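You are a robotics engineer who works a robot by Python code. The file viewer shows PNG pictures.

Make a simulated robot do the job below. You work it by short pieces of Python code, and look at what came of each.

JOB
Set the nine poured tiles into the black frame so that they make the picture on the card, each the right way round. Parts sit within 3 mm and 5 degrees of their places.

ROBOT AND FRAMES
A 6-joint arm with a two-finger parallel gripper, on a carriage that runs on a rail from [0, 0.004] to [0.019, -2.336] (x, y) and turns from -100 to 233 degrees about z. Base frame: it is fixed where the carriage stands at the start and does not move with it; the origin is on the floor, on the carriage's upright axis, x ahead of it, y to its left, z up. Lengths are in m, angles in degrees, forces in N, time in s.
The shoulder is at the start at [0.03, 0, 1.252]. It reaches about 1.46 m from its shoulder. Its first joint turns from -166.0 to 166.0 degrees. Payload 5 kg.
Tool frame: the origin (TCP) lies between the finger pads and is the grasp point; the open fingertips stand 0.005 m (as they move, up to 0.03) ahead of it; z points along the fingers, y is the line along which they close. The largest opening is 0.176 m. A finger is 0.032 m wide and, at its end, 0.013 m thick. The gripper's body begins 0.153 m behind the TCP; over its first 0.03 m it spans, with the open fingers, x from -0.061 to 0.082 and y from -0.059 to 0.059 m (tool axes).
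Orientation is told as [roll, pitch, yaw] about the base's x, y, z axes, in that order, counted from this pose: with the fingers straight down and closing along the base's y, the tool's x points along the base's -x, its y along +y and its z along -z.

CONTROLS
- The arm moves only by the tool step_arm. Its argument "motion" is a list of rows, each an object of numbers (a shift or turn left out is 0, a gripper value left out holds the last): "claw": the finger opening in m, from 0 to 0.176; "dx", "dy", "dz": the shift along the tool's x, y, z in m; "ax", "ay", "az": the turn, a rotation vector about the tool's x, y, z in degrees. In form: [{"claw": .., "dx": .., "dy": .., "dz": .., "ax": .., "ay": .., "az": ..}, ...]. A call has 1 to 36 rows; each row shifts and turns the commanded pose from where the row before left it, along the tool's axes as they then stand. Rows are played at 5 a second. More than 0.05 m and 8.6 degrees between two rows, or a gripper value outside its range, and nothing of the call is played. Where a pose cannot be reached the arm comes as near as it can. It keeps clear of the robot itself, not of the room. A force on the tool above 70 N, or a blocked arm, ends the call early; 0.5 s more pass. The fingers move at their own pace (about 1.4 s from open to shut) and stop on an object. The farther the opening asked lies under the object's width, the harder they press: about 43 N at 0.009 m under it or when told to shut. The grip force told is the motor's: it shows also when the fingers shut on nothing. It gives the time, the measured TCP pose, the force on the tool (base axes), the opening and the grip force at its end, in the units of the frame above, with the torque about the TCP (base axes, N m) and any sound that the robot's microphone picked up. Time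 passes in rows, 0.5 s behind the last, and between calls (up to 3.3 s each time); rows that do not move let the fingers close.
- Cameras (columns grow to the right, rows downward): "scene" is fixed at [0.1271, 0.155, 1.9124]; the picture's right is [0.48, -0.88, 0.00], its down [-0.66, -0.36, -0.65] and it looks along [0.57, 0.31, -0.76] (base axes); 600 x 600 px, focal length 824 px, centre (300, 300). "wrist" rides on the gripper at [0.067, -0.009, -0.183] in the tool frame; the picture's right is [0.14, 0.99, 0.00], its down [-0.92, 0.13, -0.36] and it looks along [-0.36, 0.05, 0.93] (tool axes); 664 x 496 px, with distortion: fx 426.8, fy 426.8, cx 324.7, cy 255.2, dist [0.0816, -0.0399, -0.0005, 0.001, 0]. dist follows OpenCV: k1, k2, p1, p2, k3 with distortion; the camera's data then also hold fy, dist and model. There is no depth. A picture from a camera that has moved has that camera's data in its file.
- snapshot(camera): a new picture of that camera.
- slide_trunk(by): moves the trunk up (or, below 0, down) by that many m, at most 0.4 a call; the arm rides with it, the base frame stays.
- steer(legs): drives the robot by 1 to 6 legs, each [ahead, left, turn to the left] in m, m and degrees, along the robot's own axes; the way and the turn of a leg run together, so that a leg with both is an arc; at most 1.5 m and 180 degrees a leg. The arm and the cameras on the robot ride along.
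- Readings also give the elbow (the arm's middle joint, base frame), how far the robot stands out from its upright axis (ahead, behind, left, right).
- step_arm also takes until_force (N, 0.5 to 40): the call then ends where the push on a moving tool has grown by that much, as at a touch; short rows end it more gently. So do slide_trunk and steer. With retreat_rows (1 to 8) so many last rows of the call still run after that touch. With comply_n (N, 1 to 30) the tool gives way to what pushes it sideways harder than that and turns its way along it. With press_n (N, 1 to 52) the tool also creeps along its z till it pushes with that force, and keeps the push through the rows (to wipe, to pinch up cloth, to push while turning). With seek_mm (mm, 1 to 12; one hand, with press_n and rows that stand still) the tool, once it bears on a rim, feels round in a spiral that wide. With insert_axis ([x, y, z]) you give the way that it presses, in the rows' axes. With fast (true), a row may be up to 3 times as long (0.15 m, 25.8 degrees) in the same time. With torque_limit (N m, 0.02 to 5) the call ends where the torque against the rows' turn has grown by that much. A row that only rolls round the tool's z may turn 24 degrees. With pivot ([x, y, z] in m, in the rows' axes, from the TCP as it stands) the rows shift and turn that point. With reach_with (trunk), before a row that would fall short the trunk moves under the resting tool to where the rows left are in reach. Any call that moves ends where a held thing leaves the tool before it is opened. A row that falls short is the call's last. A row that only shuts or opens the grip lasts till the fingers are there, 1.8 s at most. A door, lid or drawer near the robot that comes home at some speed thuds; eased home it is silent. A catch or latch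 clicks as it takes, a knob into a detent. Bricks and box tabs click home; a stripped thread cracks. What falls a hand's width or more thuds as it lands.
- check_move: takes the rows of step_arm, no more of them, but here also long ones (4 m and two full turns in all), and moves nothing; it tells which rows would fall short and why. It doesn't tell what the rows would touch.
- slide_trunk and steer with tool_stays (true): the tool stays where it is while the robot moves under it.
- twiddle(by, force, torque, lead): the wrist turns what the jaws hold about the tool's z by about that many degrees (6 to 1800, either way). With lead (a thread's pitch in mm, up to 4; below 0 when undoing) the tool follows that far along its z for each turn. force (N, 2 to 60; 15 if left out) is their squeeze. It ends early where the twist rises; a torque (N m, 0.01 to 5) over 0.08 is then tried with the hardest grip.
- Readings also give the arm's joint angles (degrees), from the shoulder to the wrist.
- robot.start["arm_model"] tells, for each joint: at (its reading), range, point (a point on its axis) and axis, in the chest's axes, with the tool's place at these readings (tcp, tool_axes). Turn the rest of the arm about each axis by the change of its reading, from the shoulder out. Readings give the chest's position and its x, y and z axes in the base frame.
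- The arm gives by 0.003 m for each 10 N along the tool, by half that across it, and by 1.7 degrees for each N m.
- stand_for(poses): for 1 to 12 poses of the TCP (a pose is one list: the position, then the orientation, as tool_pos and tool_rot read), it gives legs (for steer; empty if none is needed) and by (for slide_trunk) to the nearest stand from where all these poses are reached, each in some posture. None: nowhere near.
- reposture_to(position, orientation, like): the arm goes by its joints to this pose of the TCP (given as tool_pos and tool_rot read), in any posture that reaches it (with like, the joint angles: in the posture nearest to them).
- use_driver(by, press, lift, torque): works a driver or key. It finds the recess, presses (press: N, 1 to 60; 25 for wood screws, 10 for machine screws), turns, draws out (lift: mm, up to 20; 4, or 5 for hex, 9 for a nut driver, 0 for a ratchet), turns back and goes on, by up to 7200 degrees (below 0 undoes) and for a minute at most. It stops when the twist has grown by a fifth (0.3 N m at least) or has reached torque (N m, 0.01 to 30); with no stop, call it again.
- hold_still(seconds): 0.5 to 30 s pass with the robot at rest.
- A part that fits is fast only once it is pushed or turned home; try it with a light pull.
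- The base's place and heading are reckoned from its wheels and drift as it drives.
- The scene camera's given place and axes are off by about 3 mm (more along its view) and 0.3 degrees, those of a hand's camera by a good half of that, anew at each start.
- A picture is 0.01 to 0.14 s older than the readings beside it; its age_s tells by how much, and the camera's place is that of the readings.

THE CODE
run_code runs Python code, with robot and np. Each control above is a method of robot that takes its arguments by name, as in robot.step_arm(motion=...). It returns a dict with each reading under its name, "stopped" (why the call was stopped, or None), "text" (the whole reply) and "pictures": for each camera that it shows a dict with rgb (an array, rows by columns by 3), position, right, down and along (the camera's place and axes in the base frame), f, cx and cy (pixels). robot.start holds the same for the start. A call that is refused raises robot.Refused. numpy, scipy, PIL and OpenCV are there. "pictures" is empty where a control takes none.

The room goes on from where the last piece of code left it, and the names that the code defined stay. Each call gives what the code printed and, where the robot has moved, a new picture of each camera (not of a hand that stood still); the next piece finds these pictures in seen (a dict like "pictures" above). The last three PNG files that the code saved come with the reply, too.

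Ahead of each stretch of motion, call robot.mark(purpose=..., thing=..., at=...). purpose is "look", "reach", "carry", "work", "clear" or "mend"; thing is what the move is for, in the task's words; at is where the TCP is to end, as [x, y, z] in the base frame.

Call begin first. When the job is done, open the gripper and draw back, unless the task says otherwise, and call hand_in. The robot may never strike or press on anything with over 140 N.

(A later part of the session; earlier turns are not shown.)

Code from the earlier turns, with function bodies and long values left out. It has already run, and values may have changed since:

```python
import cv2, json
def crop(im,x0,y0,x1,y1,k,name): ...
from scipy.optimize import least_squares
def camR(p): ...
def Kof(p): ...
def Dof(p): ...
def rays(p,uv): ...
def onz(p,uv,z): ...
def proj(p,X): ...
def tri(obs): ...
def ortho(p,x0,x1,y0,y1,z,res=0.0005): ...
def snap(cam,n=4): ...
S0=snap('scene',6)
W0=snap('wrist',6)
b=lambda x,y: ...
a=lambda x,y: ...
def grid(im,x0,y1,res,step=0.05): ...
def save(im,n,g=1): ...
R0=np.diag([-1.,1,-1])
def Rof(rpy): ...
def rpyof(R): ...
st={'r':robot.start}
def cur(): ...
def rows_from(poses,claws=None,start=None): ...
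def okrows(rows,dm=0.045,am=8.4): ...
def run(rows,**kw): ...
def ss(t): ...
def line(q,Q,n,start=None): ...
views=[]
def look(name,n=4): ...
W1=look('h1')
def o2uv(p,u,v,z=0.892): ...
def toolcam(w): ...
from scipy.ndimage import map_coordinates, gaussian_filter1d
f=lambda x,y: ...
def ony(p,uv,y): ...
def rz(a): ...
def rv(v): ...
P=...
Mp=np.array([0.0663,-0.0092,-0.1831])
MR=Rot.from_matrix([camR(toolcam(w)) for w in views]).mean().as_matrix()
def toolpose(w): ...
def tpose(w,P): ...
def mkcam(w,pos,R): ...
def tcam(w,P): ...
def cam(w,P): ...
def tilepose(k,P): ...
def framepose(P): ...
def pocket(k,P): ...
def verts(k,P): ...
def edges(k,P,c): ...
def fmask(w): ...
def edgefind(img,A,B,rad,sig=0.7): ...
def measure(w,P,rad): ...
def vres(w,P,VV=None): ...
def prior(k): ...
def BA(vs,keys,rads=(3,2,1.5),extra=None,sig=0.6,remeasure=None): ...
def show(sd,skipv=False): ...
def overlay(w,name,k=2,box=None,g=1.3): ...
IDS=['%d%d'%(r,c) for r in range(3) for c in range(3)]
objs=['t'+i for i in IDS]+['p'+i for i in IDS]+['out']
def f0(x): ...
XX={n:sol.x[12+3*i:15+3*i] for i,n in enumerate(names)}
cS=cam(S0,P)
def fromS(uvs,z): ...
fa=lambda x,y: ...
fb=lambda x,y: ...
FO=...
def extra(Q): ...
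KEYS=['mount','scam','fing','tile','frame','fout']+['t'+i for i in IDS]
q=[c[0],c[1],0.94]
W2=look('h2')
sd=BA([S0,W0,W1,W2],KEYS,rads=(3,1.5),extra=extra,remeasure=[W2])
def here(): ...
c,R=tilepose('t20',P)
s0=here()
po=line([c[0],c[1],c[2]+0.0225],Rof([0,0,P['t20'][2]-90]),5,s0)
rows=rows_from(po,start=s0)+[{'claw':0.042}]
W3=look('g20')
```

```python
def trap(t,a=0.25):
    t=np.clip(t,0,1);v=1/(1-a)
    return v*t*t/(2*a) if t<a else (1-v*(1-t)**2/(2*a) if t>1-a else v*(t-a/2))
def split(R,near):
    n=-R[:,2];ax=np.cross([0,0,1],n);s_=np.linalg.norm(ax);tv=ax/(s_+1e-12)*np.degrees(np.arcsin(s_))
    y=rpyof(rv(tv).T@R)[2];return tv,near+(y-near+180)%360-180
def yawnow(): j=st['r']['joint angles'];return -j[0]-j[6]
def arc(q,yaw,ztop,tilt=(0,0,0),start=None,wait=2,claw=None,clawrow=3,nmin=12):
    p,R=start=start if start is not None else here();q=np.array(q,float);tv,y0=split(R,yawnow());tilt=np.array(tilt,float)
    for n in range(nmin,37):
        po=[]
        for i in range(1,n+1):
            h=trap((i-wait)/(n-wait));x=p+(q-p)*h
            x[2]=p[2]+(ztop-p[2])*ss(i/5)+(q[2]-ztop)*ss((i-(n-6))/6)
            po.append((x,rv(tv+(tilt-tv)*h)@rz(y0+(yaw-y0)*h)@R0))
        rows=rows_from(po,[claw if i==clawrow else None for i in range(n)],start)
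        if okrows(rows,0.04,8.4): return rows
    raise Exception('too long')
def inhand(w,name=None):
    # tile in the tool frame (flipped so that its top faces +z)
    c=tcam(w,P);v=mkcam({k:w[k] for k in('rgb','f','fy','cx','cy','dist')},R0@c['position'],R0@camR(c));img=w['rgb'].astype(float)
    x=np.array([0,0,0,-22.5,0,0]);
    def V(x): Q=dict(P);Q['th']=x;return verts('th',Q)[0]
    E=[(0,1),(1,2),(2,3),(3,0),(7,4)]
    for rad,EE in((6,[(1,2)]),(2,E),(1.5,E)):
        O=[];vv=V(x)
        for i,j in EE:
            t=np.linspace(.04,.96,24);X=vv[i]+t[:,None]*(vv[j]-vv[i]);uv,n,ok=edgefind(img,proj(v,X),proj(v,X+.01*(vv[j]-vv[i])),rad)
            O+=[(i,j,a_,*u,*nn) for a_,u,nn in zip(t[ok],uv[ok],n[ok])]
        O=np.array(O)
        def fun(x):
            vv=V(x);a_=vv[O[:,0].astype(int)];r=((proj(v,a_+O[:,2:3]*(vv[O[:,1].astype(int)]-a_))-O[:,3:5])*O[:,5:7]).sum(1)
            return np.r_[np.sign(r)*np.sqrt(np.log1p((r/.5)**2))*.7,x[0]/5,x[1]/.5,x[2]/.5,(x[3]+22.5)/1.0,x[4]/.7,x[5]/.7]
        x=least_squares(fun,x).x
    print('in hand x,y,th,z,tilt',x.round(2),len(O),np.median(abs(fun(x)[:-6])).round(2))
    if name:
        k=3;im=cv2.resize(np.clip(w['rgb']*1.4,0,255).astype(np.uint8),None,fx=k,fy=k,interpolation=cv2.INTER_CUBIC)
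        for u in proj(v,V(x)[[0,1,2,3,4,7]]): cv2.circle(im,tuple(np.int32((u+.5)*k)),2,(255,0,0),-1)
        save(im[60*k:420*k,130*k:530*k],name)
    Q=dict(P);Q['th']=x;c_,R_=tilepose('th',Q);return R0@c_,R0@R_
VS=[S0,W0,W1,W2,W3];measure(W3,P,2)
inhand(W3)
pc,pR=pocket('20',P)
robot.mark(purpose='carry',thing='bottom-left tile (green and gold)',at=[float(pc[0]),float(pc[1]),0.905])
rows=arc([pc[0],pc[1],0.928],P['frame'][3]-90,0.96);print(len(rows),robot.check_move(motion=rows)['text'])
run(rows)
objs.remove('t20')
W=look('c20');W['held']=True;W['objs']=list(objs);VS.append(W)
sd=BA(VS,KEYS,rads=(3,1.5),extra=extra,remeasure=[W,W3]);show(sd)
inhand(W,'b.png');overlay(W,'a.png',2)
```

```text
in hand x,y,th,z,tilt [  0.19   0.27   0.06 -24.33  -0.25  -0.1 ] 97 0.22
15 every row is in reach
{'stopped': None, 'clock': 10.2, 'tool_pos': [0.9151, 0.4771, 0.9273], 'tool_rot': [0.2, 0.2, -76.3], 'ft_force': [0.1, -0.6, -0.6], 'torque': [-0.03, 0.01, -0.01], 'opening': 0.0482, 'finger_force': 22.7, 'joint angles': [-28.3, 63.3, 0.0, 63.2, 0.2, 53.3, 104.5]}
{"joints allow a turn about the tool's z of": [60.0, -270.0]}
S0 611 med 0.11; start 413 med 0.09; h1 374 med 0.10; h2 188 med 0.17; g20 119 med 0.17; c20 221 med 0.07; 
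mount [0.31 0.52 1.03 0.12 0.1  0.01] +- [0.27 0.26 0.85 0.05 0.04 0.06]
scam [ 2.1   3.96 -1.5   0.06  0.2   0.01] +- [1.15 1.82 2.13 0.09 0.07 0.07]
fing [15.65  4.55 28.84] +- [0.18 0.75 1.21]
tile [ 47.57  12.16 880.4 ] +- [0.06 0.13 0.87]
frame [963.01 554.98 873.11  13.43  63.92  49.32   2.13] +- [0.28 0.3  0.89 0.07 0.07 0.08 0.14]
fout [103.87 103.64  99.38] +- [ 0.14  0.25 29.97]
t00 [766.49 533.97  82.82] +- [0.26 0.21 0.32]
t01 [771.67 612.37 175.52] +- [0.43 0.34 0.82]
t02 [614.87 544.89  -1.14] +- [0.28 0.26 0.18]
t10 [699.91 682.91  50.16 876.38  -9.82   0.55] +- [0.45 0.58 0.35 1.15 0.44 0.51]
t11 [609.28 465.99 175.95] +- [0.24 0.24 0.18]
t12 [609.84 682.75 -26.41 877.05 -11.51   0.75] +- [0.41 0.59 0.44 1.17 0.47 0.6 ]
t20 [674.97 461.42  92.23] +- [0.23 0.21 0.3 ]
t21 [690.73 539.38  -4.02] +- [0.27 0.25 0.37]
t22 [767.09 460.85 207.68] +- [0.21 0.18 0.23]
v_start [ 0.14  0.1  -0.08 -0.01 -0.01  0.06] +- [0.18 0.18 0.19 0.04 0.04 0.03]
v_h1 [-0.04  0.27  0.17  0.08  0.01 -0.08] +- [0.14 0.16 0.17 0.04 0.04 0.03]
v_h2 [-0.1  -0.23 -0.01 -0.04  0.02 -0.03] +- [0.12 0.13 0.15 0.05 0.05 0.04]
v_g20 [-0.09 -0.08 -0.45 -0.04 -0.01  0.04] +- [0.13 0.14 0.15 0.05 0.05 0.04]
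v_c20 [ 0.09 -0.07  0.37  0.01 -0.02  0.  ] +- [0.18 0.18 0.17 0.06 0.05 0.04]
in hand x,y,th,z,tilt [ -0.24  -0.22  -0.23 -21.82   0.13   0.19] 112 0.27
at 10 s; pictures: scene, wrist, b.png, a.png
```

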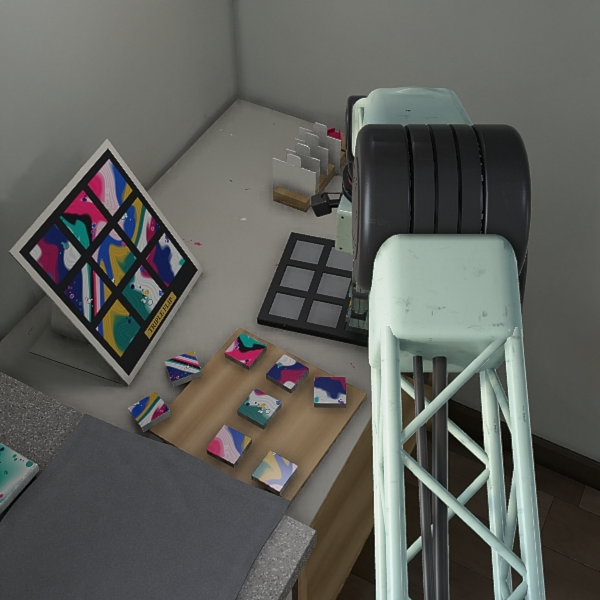

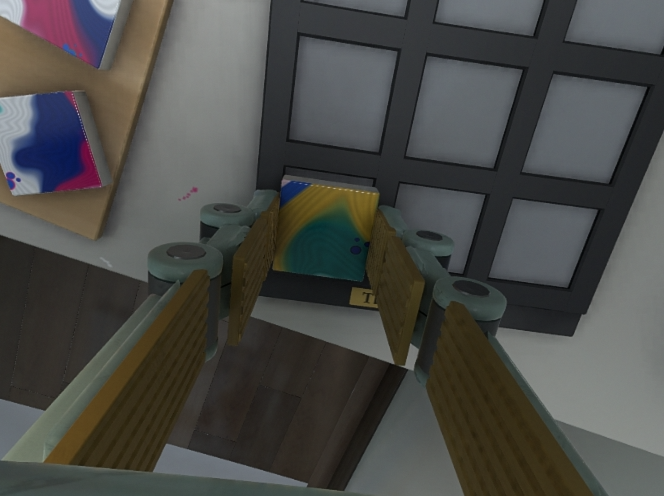

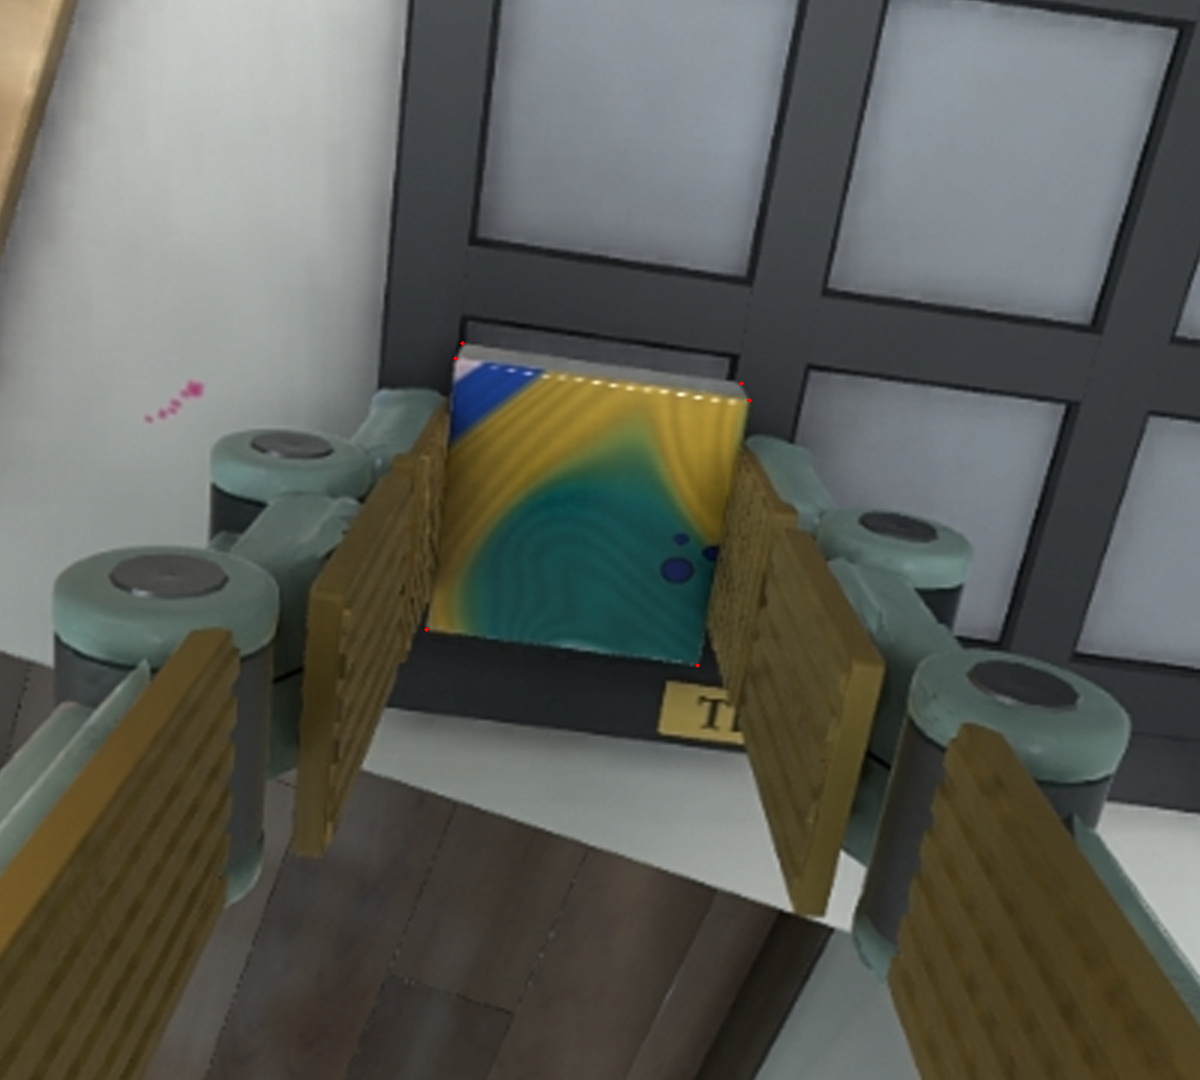

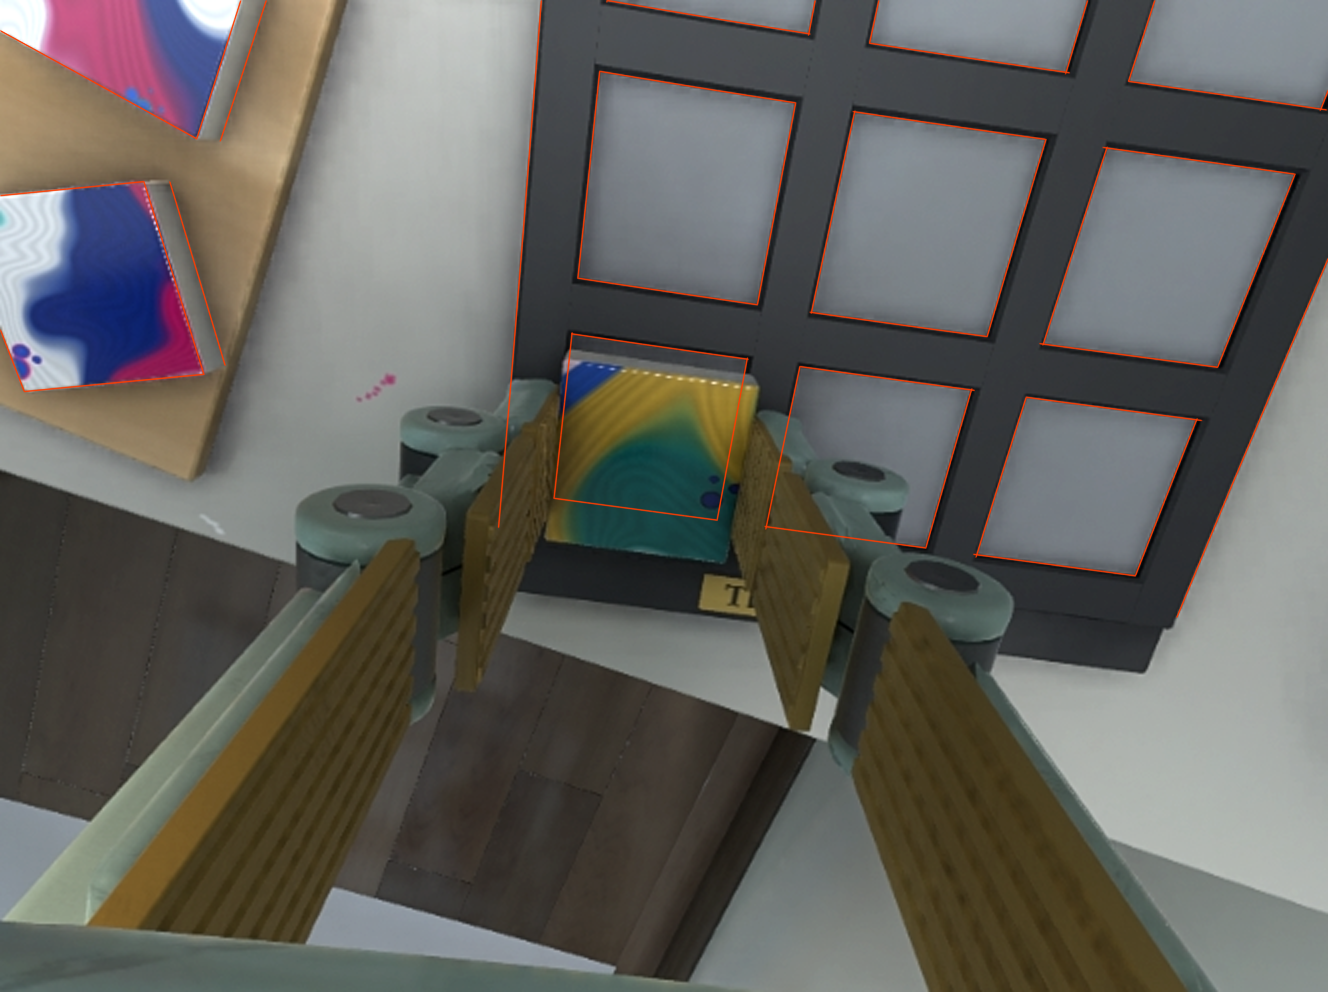

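```python
cw=cam(W,P)
def orthoF(w,z,half=0.125,res=0.00025,ctr=(0,0)):
    c,R=framepose(P);a_=np.arange(-half,half,res)+res/2;X,Y=np.meshgrid(a_+ctr[0],-a_+ctr[1])
    G=c+np.c_[X.ravel(),Y.ravel(),np.full(X.size,z-c[2])]@R.T
    uv=proj(cam(w,P),G).astype(np.float32).reshape(X.shape+(2,));return cv2.remap(w['rgb'],uv[...,0],uv[...,1],cv2.INTER_CUBIC)
im=cv2.resize(W['rgb'][10:230,250:664],None,fx=3.5,fy=3.5,interpolation=cv2.INTER_CUBIC);save(im,'a.png',2.4)
o=orthoF(W,P['frame'][2]/1000);save(o,'b.png',2.2)
g=o.mean(2)
for nm,pr in(('x',g[460:540].mean(0)),('y',g[:,220:280].mean(1)),('y2',g[:,730:780].mean(1))):
    d=gaussian_filter1d(pr,1,order=1);ii=[i for i in range(1,999) if abs(d[i])>1.2 and abs(d[i])>=abs(d[i-1]) and abs(d[i])>abs(d[i+1])]
    print(nm,[(round((i+.5)*.25-125,2),round(d[i])) for i in ii])
```

```text
x [(-105.88, -2), (-103.88, -20), (-102.88, 7), (-89.88, -8), (-88.38, 14), (-85.88, 2), (-41.62, -2), (-39.62, -17), (-37.88, 8), (-25.62, -8), (-24.62, 18), (21.88, -1), (23.88, -20), (24.62, 5), (26.38, 5), (38.38, -4), (39.38, 16), (85.12, -2), (87.12, -21), (88.62, 7), (90.62, 2), (102.88, -2), (103.88, 14), (105.12, -3), (110.38, -3)]
y [(-43.38, 13), (-41.12, -1), (-39.12, -22), (-38.12, 10), (-25.88, -11), (-24.38, 19), (-22.38, 2), (24.38, -15), (25.88, 6), (38.12, -7), (39.12, 9), (43.38, 9), (46.62, 9), (47.62, -8), (100.38, 3), (101.38, -10), (119.88, 9), (123.88, 1)]
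y2 [(-59.62, 17), (-40.88, -2), (-39.38, -18), (-38.38, 6), (-25.88, -6), (-24.38, 18), (-22.38, 2), (22.38, -2), (24.38, -15), (25.88, 5), (38.12, -6), (39.12, 18), (85.38, -2), (87.62, -16), (88.88, 3), (90.12, 3), (102.88, -2), (104.12, 1), (118.62, -2), (119.88, 19)]
at 10 s; pictures: a.png, b.png
```

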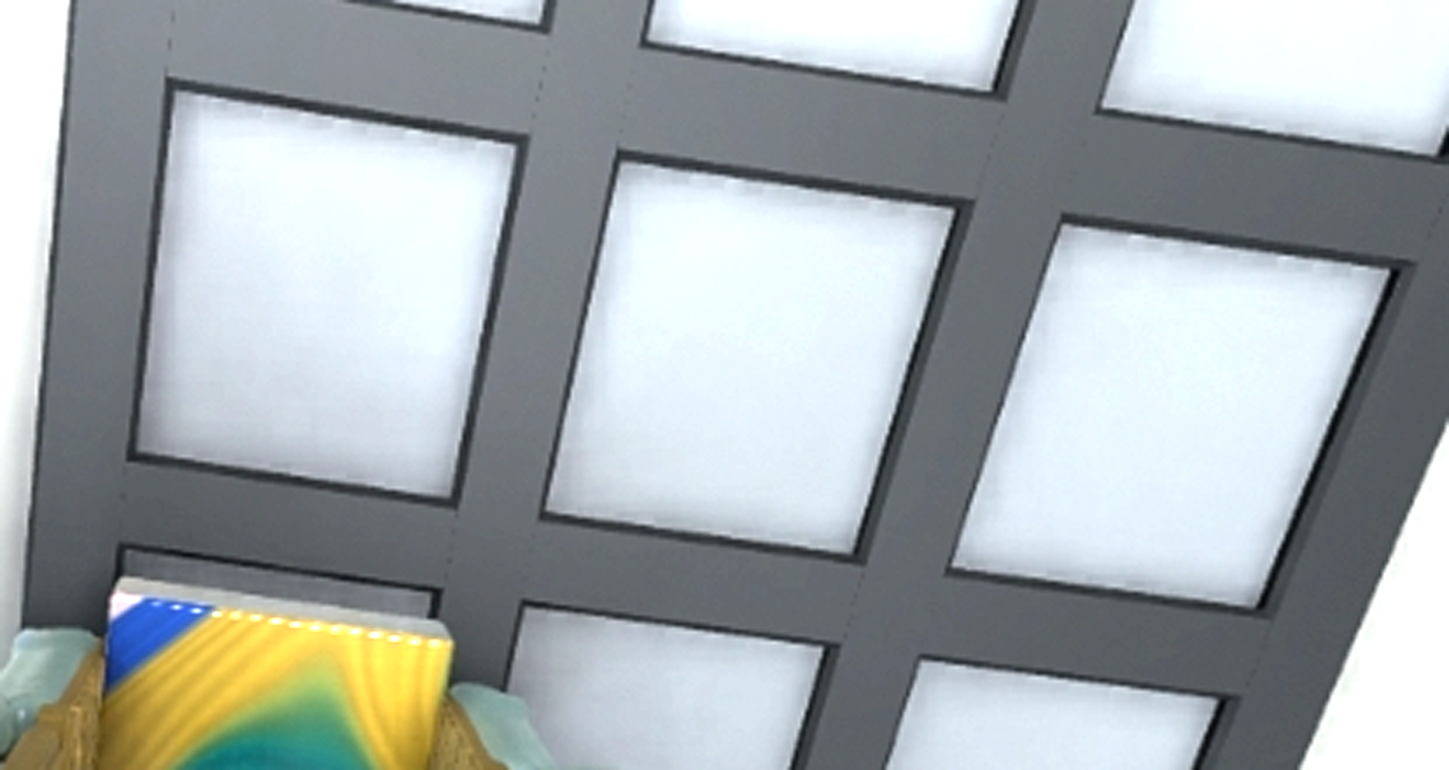

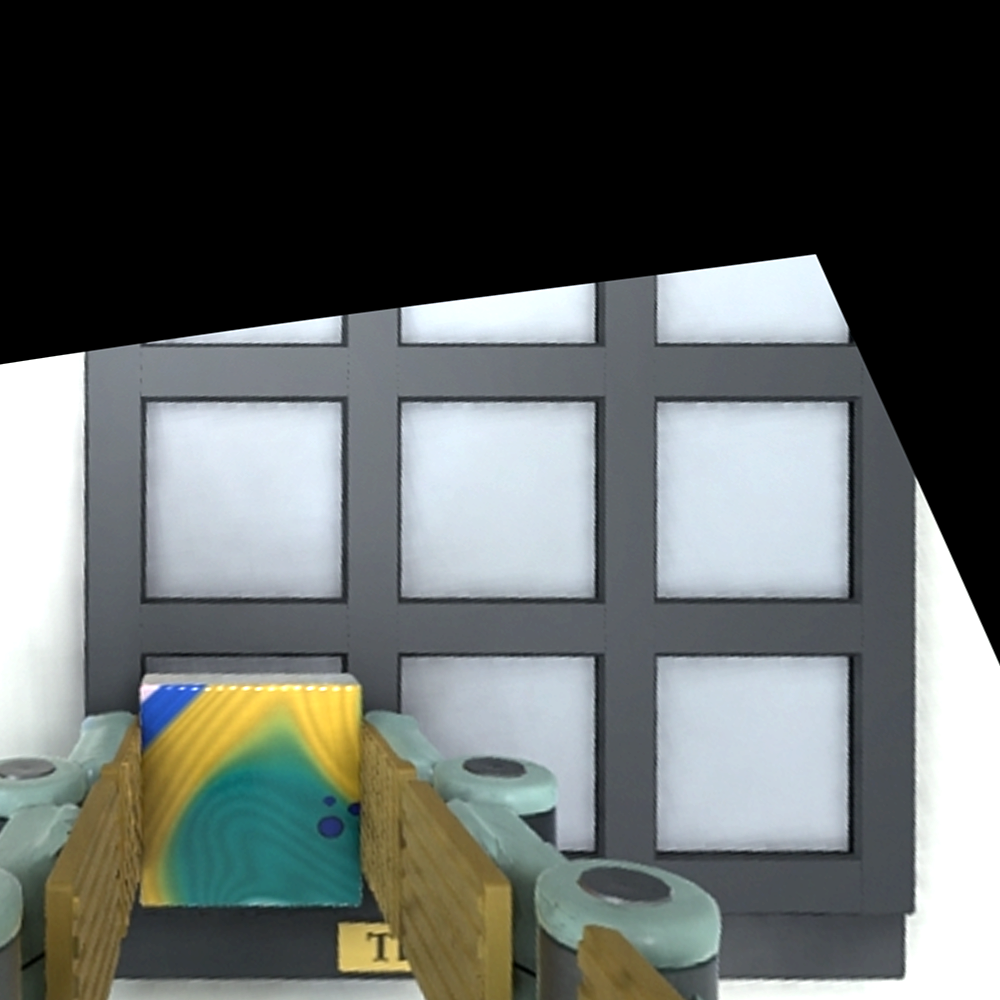

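```python
def setdown(k,yaw,hand,depth=0.0048):
    pc,pR=pocket(k,P);s0=here();Q=Rof([0,0,yaw])
    q=pc+[0,0,0.012-depth]-Q@np.array(hand)
    a_=q+[0,0,0.009]
    po=line(a_,Q,5,s0)[:-1]+[(q+[0,0,d],Q) for d in(0.008,0.0055,0.0035,0.002,0.001,0)]
    print('aim',q.round(4))
    return run(rows_from(po,start=s0),until_force=3.5)
setdown('20',P['frame'][3]-90,[0,0,0.023])
W=look('d20');W['held']=True;W['objs']=list(objs)
sd=BA([W],[],rads=(3,1.5));show(sd);print(here()[0],pocket('20',P)[0])
inhand(W,'b.png')
```

```text
aim [0.9157 0.478  0.9033]
{'stopped': "stopped in row 10: the force on the tool changed by as much as was asked; the commanded pose now lies on the row's line, as far along as the tool got", 'clock': 12.6, 'tool_pos': [0.918, 0.4774, 0.9052], 'tool_rot': [0.2, -0.3, -76.8], 'ft_force': [-0.7, -1.0, 0.4], 'torque': [0.0, -0.01, -0.02], 'opening': 0.0482, 'finger_force': 22.5, 'joint angles': [-28.5, 64.6, 0.0, 63.1, -0.5, 52.2, 105.5]}
{"joints allow a turn about the tool's z of": [60.0, -270.0], 'stopped in row 10': "the force on the tool changed by as much as was asked; the commanded pose now lies on the row's line, as far along as the tool got"}
d20 188 med 0.09; 
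v_d20 [-0.96  0.68  0.31  0.05  0.05  0.07] +- [0.06 0.05 0.08 0.05 0.04 0.02]
[0.91590127 0.47791263 0.90612173] [0.9156885  0.47797152 0.87311175]
in hand x,y,th,z,tilt [ -0.39  -0.24  -0.13 -21.49   0.07   0.43] 112 0.34
at 13 s; pictures: scene, wrist, b.png
```

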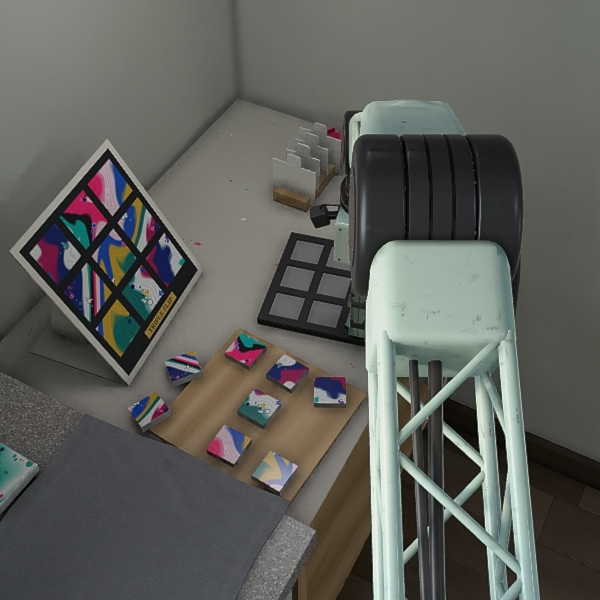

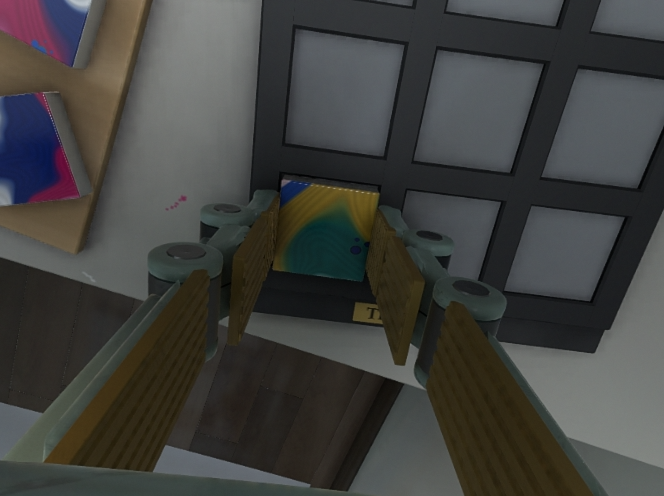

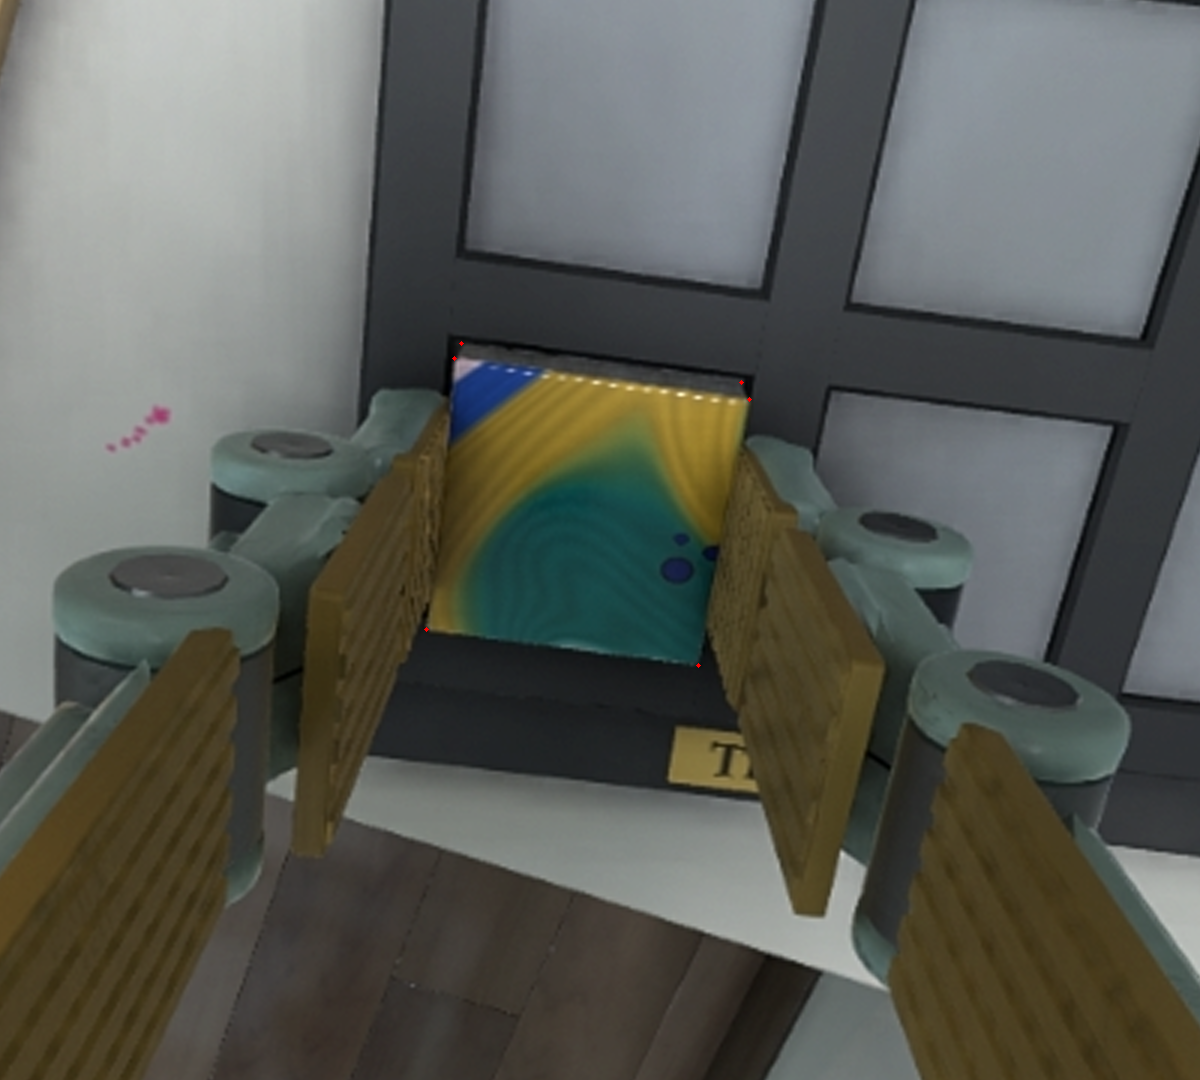

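```python
i0=0;r=vres(W,P)
for k,o in W['obs'].items(): print(k,len(o),np.median(abs(r[i0:i0+len(o)])).round(2),end='; ');i0+=len(o)
R2=camR(W)@MR.T;print('\ncam-derived',np.array(W['position'])-R2@Mp,rpyof(R2))
cS=cam(S0,P);c1=cam(W1,P);c0=cam(W0,P)
# card
BL=onz(cS,a(516,1023),0.862)[0];BR=onz(cS,a(810,566),0.862)[0]
def cardpts(x):
    e=(BR-BL)/np.linalg.norm(BR-BL);b_=np.cross([0,0,1],e);u=np.cos(x[0])*np.array([0,0,1])+np.sin(x[0])*b_;return BL+u*x[1],BR+u*x[1],e,u
sol=least_squares(lambda x:(proj(cS,cardpts(x)[:2])-np.array([a(37,486),a(429,35)])).ravel(),[.3,.28]);print(BL,BR,np.degrees(sol.x[0]),sol.x[1],sol.fun.round(1))
TL,TR,ce,cu=cardpts(sol.x);cn=np.cross(ce,cu);print(TL,TR,cn)
print('card BL',tri([(cS,a(516,1023)),(c1,(649.5,183))]))
print('cloth corner',tri([(cS,(289,501)),(c0,(526,75)),(c1,(295,17))]))
print('counter corner',tri([(cS,(316,531)),(c0,(481.5,48))]))
for uv in[(330,18),(400,21),(450,33),(520,47),(600,55),(660,55)]:print(onz(c1,uv,0.91).round(3),end='')
def handpts(op):
    h=op/2;L=[]
    def box(x0,x1,y0,y1,z0,z1,n): L.extend([(n,[a_,b_,d]) for a_ in np.linspace(x0,x1,5) for b_ in np.linspace(y0,y1,4) for d in np.linspace(z0,z1,4)])
    for s_ in(-1,1):
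        box(-.016,.016,s_*h,s_*(h+.013),.03,0,'tip');box(-.018,.018,s_*h,s_*(h+.027),.003,-.025,'knuckle');box(-.018,.018,s_*h,s_*(h+.028),-.04,-.15,'link')
    box(-.061,.082,-.059,.059,-.153,-.25,'body');box(.05,.10,-.03,.015,-.17,-.22,'cam');box(-.07,.07,-.07,.07,-.25,-.4,'wrist')
    return np.array([l[0] for l in L]),np.array([l[1] for l in L])
def grasp(k,dyaw):
    c,R=tilepose('t'+k,P);return c+R[:,2]*0.0228,R@rz(dyaw)@R0
def clear(k,dyaw,op=0.06):
    q,Q=grasp(k,dyaw);N,X=handpts(op);X=q+X@Q.T;print('\n',k,dyaw,q.round(4),rpyof(Q).round(1))
    D=X-BL;u=D@ce;v=D@cu;d=np.sqrt((D@cn)**2+(u-np.clip(u,0,.255))**2+(v-np.clip(v,0,sol.x[1]))**2)
    for n in dict.fromkeys(N): m=N==n;print('  ',n,'card %.3f'%d[m].min(),'minx %.3f at z %.3f'%tuple(X[m][X[m][:,0].argmin()][[0,2]]),'minz %.4f'%X[m][:,2].min())
    T=X[N=='tip']
    for o in objs:
        if o[0]=='t' and o!='t'+k:
            c,R=tilepose(o,P);dd=np.linalg.norm(np.maximum(abs((T-c)@R)[:,:2]-.024,0),axis=1).min()
            if dd<.02:print('   near',o,round(dd,4))
clear('12',0);clear('10',-90);clear('10',90);clear('10',0);clear('02',90);clear('11',0);clear('00',0);clear('22',90)
```

```text
t00 11 0.23; t22 18 0.45; p01 8 0.17; p02 5 0.07; p10 32 0.07; p11 32 0.06; p12 26 0.06; p21 13 0.04; p22 29 0.09; out 14 0.1; 
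cam-derived [0.91572251 0.47706483 0.90642247] [  0.30732362  -0.31774448 -76.85590143]
[0.63689719 0.74135314 0.862     ] [0.89154508 0.77291773 0.862     ] 29.441729148116053 0.28215891246957053 [ 0.6 -0.6 -0.5  0.5]
[0.61983636 0.87899165 1.1077198 ] [0.87448425 0.91055625 1.1077198 ] [ 0.10712614 -0.86424201  0.49153814]
card BL (array([0.63708476, 0.74172776, 0.86232601]), [array([-0.2, -0.3]), array([-0.6, -0.4])])
cloth corner (array([0.56554671, 0.41688655, 0.91083515]), [array([ 0.6, -0.2]), array([-0.3,  0. ]), array([ 1.3, -0.8])])
counter corner (array([0.54691255, 0.36773357, 0.90629174]), [array([-0.3, -0.3]), array([-0.5, -0.2])])
[[0.562 0.44  0.91 ]][[0.556 0.488 0.91 ]][[0.557 0.525 0.91 ]][[0.558 0.575 0.91 ]][[0.554 0.632 0.91 ]][[0.548 0.673 0.91 ]]
 12 0 [0.6101 0.6873 0.8994] [-10.7  -4.4 -26. ]
   tip card 0.024 minx 0.576 at z 0.877 minz 0.8608
   knuckle card 0.015 minx 0.569 at z 0.906 minz 0.8846
   link card 0.024 minx 0.569 at z 0.948 minz 0.9265
   body card 0.051 minx 0.512 at z 1.054 minz 1.0321
   cam card 0.098 minx 0.509 at z 1.064 minz 1.0555
   wrist card 0.065 minx 0.520 at z 1.152 minz 1.1260

 10 -90 [0.7001 0.6868 0.8988] [ -7.9  -5.8 -39.4]
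   tip card 0.027 minx 0.660 at z 0.874 minz 0.8618
   knuckle card 0.022 minx 0.650 at z 0.902 minz 0.8862
   link card 0.036 minx 0.650 at z 0.944 minz 0.9285
   body card 0.030 minx 0.601 at z 1.049 minz 1.0332
   cam card 0.052 minx 0.606 at z 1.060 minz 1.0541
   wrist card 0.063 minx 0.604 at z 1.148 minz 1.1284

 10 90 [0.7001 0.6868 0.8988] [  7.9   5.8 140.6]
   tip card 0.027 minx 0.660 at z 0.874 minz 0.8618
   knuckle card 0.022 minx 0.650 at z 0.902 minz 0.8862
   link card 0.036 minx 0.650 at z 0.944 minz 0.9285
   body card 0.044 minx 0.617 at z 1.051 minz 1.0353
   cam card 0.144 minx 0.731 at z 1.073 minz 1.0673
   wrist card 0.063 minx 0.604 at z 1.148 minz 1.1284

 10 0 [0.7001 0.6868 0.8988] [-5.9  7.9 49.7]
   tip card 0.025 minx 0.657 at z 0.867 minz 0.8627
   knuckle card 0.021 minx 0.645 at z 0.893 minz 0.8876
   link card 0.034 minx 0.644 at z 0.935 minz 0.9299
   body card 0.044 minx 0.604 at z 1.055 minz 1.0352
   cam card 0.152 minx 0.626 at z 1.079 minz 1.0717
   wrist card 0.063 minx 0.604 at z 1.148 minz 1.1284
   near t12 0.0151

 02 90 [0.6149 0.5449 0.9032] [ 0.   0.  88.9]
   tip card 0.182 minx 0.572 at z 0.873 minz 0.8732
   knuckle card 0.183 minx 0.558 at z 0.900 minz 0.9002
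   link card 0.197 minx 0.557 at z 0.943 minz 0.9432
   body card 0.214 minx 0.554 at z 1.056 minz 1.0562
   cam card 0.319 minx 0.598 at z 1.073 minz 1.0732
   wrist card 0.253 minx 0.543 at z 1.153 minz 1.1532
   near t21 0.0083

 11 0 [0.6093 0.466  0.9032] [  0.   0. 176.]
   tip card 0.234 minx 0.590 at z 0.873 minz 0.8732
   knuckle card 0.223 minx 0.587 at z 0.900 minz 0.9002
   link card 0.233 minx 0.587 at z 0.943 minz 0.9432
   body card 0.285 minx 0.544 at z 1.056 minz 1.0562
   cam card 0.322 minx 0.658 at z 1.073 minz 1.0732
   wrist card 0.322 minx 0.535 at z 1.153 minz 1.1532
   near t02 0.0112

 00 0 [0.7665 0.534  0.9032] [ 0.   0.  82.8]
   tip card 0.196 minx 0.722 at z 0.873 minz 0.8732
   knuckle card 0.194 minx 0.708 at z 0.900 minz 0.9002
   link card 0.207 minx 0.707 at z 0.943 minz 0.9432
   body card 0.224 minx 0.698 at z 1.056 minz 1.0562
   cam card 0.336 minx 0.739 at z 1.073 minz 1.0732
   wrist card 0.262 minx 0.688 at z 1.153 minz 1.1532
   near t21 0.0081

 22 90 [0.7671 0.4608 0.9032] [  0.    0.  -62.3]
   tip card 0.265 minx 0.722 at z 0.873 minz 0.8732
   knuckle card 0.260 minx 0.708 at z 0.900 minz 0.9002
   link card 0.270 minx 0.707 at z 0.943 minz 0.9432
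   body card 0.267 minx 0.677 at z 1.056 minz 1.0562
   cam card 0.274 minx 0.694 at z 1.073 minz 1.0732
   wrist card 0.321 minx 0.673 at z 1.153 minz 1.1532
   near t00 0.0156
at 13 s; pictures: none, as the robot has not moved
```

```python
NAME={'20':'bottom-left tile (green and gold)','12':'middle-right tile (blue, gold, white, magenta)','00':'top-left tile (magenta and navy)','10':'middle-left tile (striped)','22':'bottom-right tile (navy and white)','11':'centre tile (blue and gold)','02':'top-right tile (pink and blue)','21':'bottom-middle tile (green and white)','01':'top-middle tile (pink and teal)'}
fl=lambda v:[round(float(x),4) for x in v]
P['setz']=np.array([882.5]);sets=[]
def release(k,op=0.058):
    p,R=cur()
    robot.mark(purpose='clear',thing=NAME[k],at=fl(p+[0,0,.03]))
    run([{'claw':op}]+rows_from(line(p+[0,0,.03],R,4)))
    P['s'+k]=np.r_[pocket(k,P)[0][:2]*1000,P['frame'][3]];objs.remove('p'+k);objs.append('s'+k);sets.append('s'+k)
def reach(k,dyaw,near,op=0.058,ztop=0.975,back=0.035):
    q,Q=grasp(k,dyaw);tv,yaw=split(Q,near)
    robot.mark(purpose='reach',thing=NAME[k],at=fl(q))
    rows=arc(q-Q[:,2]*back,yaw,ztop,tv,wait=0,claw=op if abs(op-st['r']['opening'])>0.003 else None,clawrow=0,nmin=10)
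    t=robot.check_move(motion=rows)['text'];print(len(rows),t);assert t.startswith('every row')
    run(rows)
def see(name,keys=(),held=False):
    w=look(name);w['held']=held;w['objs']=list(objs)
    sd=BA([w],list(keys),rads=(3,2,1.5));show(sd);return w
def setoff(k):
    pc,pR=pocket(k,P);v=P['s'+k];print('set',k,'off (right, up) mm',(pR.T@(np.r_[v[:2],0]-np.r_[pc[:2]*1000,0]))[:2].round(2),'deg',round(v[2]-P['frame'][3],2),'z',P['setz'].round(2))
release('20')
W=see('r20',['s20','setz']);setoff('20');VS.append(W);overlay(W,'a.png',2)
reach('12',0,-26)
W=see('h12');VS.append(W)
sd=BA(VS,KEYS+['s20','setz'],rads=(2,),extra=extra,remeasure=[W]);show(sd)
overlay(W,'b.png',2)
```

```text
{'stopped': None, 'clock': 14.3, 'tool_pos': [0.9156, 0.4762, 0.9359], 'tool_rot': [0.2, -0.3, -76.8], 'ft_force': [0.6, 0.0, -0.4], 'torque': [0.06, 0.02, 0.01], 'opening': 0.0578, 'finger_force': 0.1, 'joint angles': [-28.4, 62.9, 0.0, 63.2, -0.4, 53.8, 105.4]}
{"joints allow a turn about the tool's z of": [60.0, -270.0]}
r20 252 med 0.08; 
s20 [915.61 478.14  13.2 ] +- [0.12 0.2  0.33]
setz [884.83] +- [0.67]
v_r20 [ 0.1   0.26 -0.33 -0.01  0.01  0.04] +- [0.07 0.07 0.09 0.05 0.04 0.02]
set 20 off (right, up) mm [-0.04  0.18] deg -0.23 z [884.83]
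13 every row is in reach
{'stopped': None, 'clock': 17.4, 'tool_pos': [0.6108, 0.6941, 0.9346], 'tool_rot': [-10.5, -4.4, -26.0], 'ft_force': [0.1, 0.8, 0.6], 'torque': [-0.04, 0.05, -0.01], 'opening': 0.0578, 'finger_force': 0.1, 'joint angles': [-52.4, 59.4, 0.0, 73.0, -7.6, 57.4, 83.5]}
{"joints allow a turn about the tool's z of": [90.0, -250.0]}
h12 159 med 0.27; 
v_h12 [ 0.11  0.38  0.14 -0.05  0.    0.03] +- [0.1  0.11 0.15 0.04 0.04 0.03]
S0 611 med 0.11; start 413 med 0.10; h1 374 med 0.11; h2 188 med 0.17; g20 119 med 0.16; c20 221 med 0.07; r20 252 med 0.08; h12 153 med 0.16; 
mount [ 0.51  0.58  0.74  0.16  0.07 -0.03] +- [0.24 0.23 0.77 0.04 0.04 0.04]
scam [ 1.88  3.85 -2.05  0.05  0.16  0.05] +- [1.1  1.76 1.95 0.08 0.07 0.05]
fing [15.67  4.37 28.76] +- [0.18 0.7  1.15]
tile [ 47.48  12.23 880.87] +- [0.05 0.11 0.75]
frame [962.83 554.96 873.53  13.47  63.91  49.31   2.14] +- [0.22 0.23 0.77 0.05 0.06 0.06 0.12]
fout [103.88 103.58  99.79] +- [ 0.12  0.24 29.97]
t00 [766.29 533.77  82.85] +- [0.2  0.18 0.25]
t01 [771.59 612.28 175.97] +- [0.27 0.23 0.43]
t02 [614.74 544.59  -1.08] +- [0.22 0.22 0.17]
t10 [699.45 682.22  50.25 877.2   -9.74   0.7 ] +- [0.27 0.25 0.27 0.76 0.41 0.41]
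t11 [609.19 465.8  175.94] +- [0.2  0.2  0.17]
t12 [609.62 682.29 -26.07 877.39 -11.23   1.31] +- [0.28 0.26 0.28 0.76 0.42 0.47]
t20 [674.83 461.22  92.21] +- [0.19 0.18 0.3 ]
t21 [690.53 539.15  -3.98] +- [0.21 0.22 0.37]
t22 [766.93 460.73 207.81] +- [0.17 0.15 0.2 ]
s20 [915.43 478.22  13.24] +- [0.21 0.27 0.33]
setz [885.75] +- [1.02]
v_start [ 0.14  0.13 -0.07  0.01  0.    0.05] +- [0.18 0.18 0.19 0.04 0.04 0.03]
v_h1 [-0.1   0.27  0.12  0.07  0.02 -0.07] +- [0.14 0.15 0.16 0.04 0.04 0.03]
v_h2 [-0.1  -0.29 -0.05 -0.05  0.02 -0.04] +- [0.12 0.12 0.14 0.05 0.05 0.03]
v_g20 [-0.07 -0.17 -0.48 -0.05 -0.01  0.03] +- [0.12 0.13 0.14 0.05 0.05 0.04]
v_c20 [ 0.03 -0.18  0.51  0.01 -0.03 -0.  ] +- [0.14 0.14 0.14 0.05 0.05 0.03]
v_r20 [ 0.04  0.15 -0.18 -0.01  0.    0.03] +- [0.14 0.14 0.14 0.05 0.05 0.03]
v_h12 [ 0.06  0.07  0.16 -0.03 -0.01  0.  ] +- [0.16 0.18 0.17 0.05 0.05 0.04]
at 17 s; pictures: scene, wrist, a.png, b.png
```

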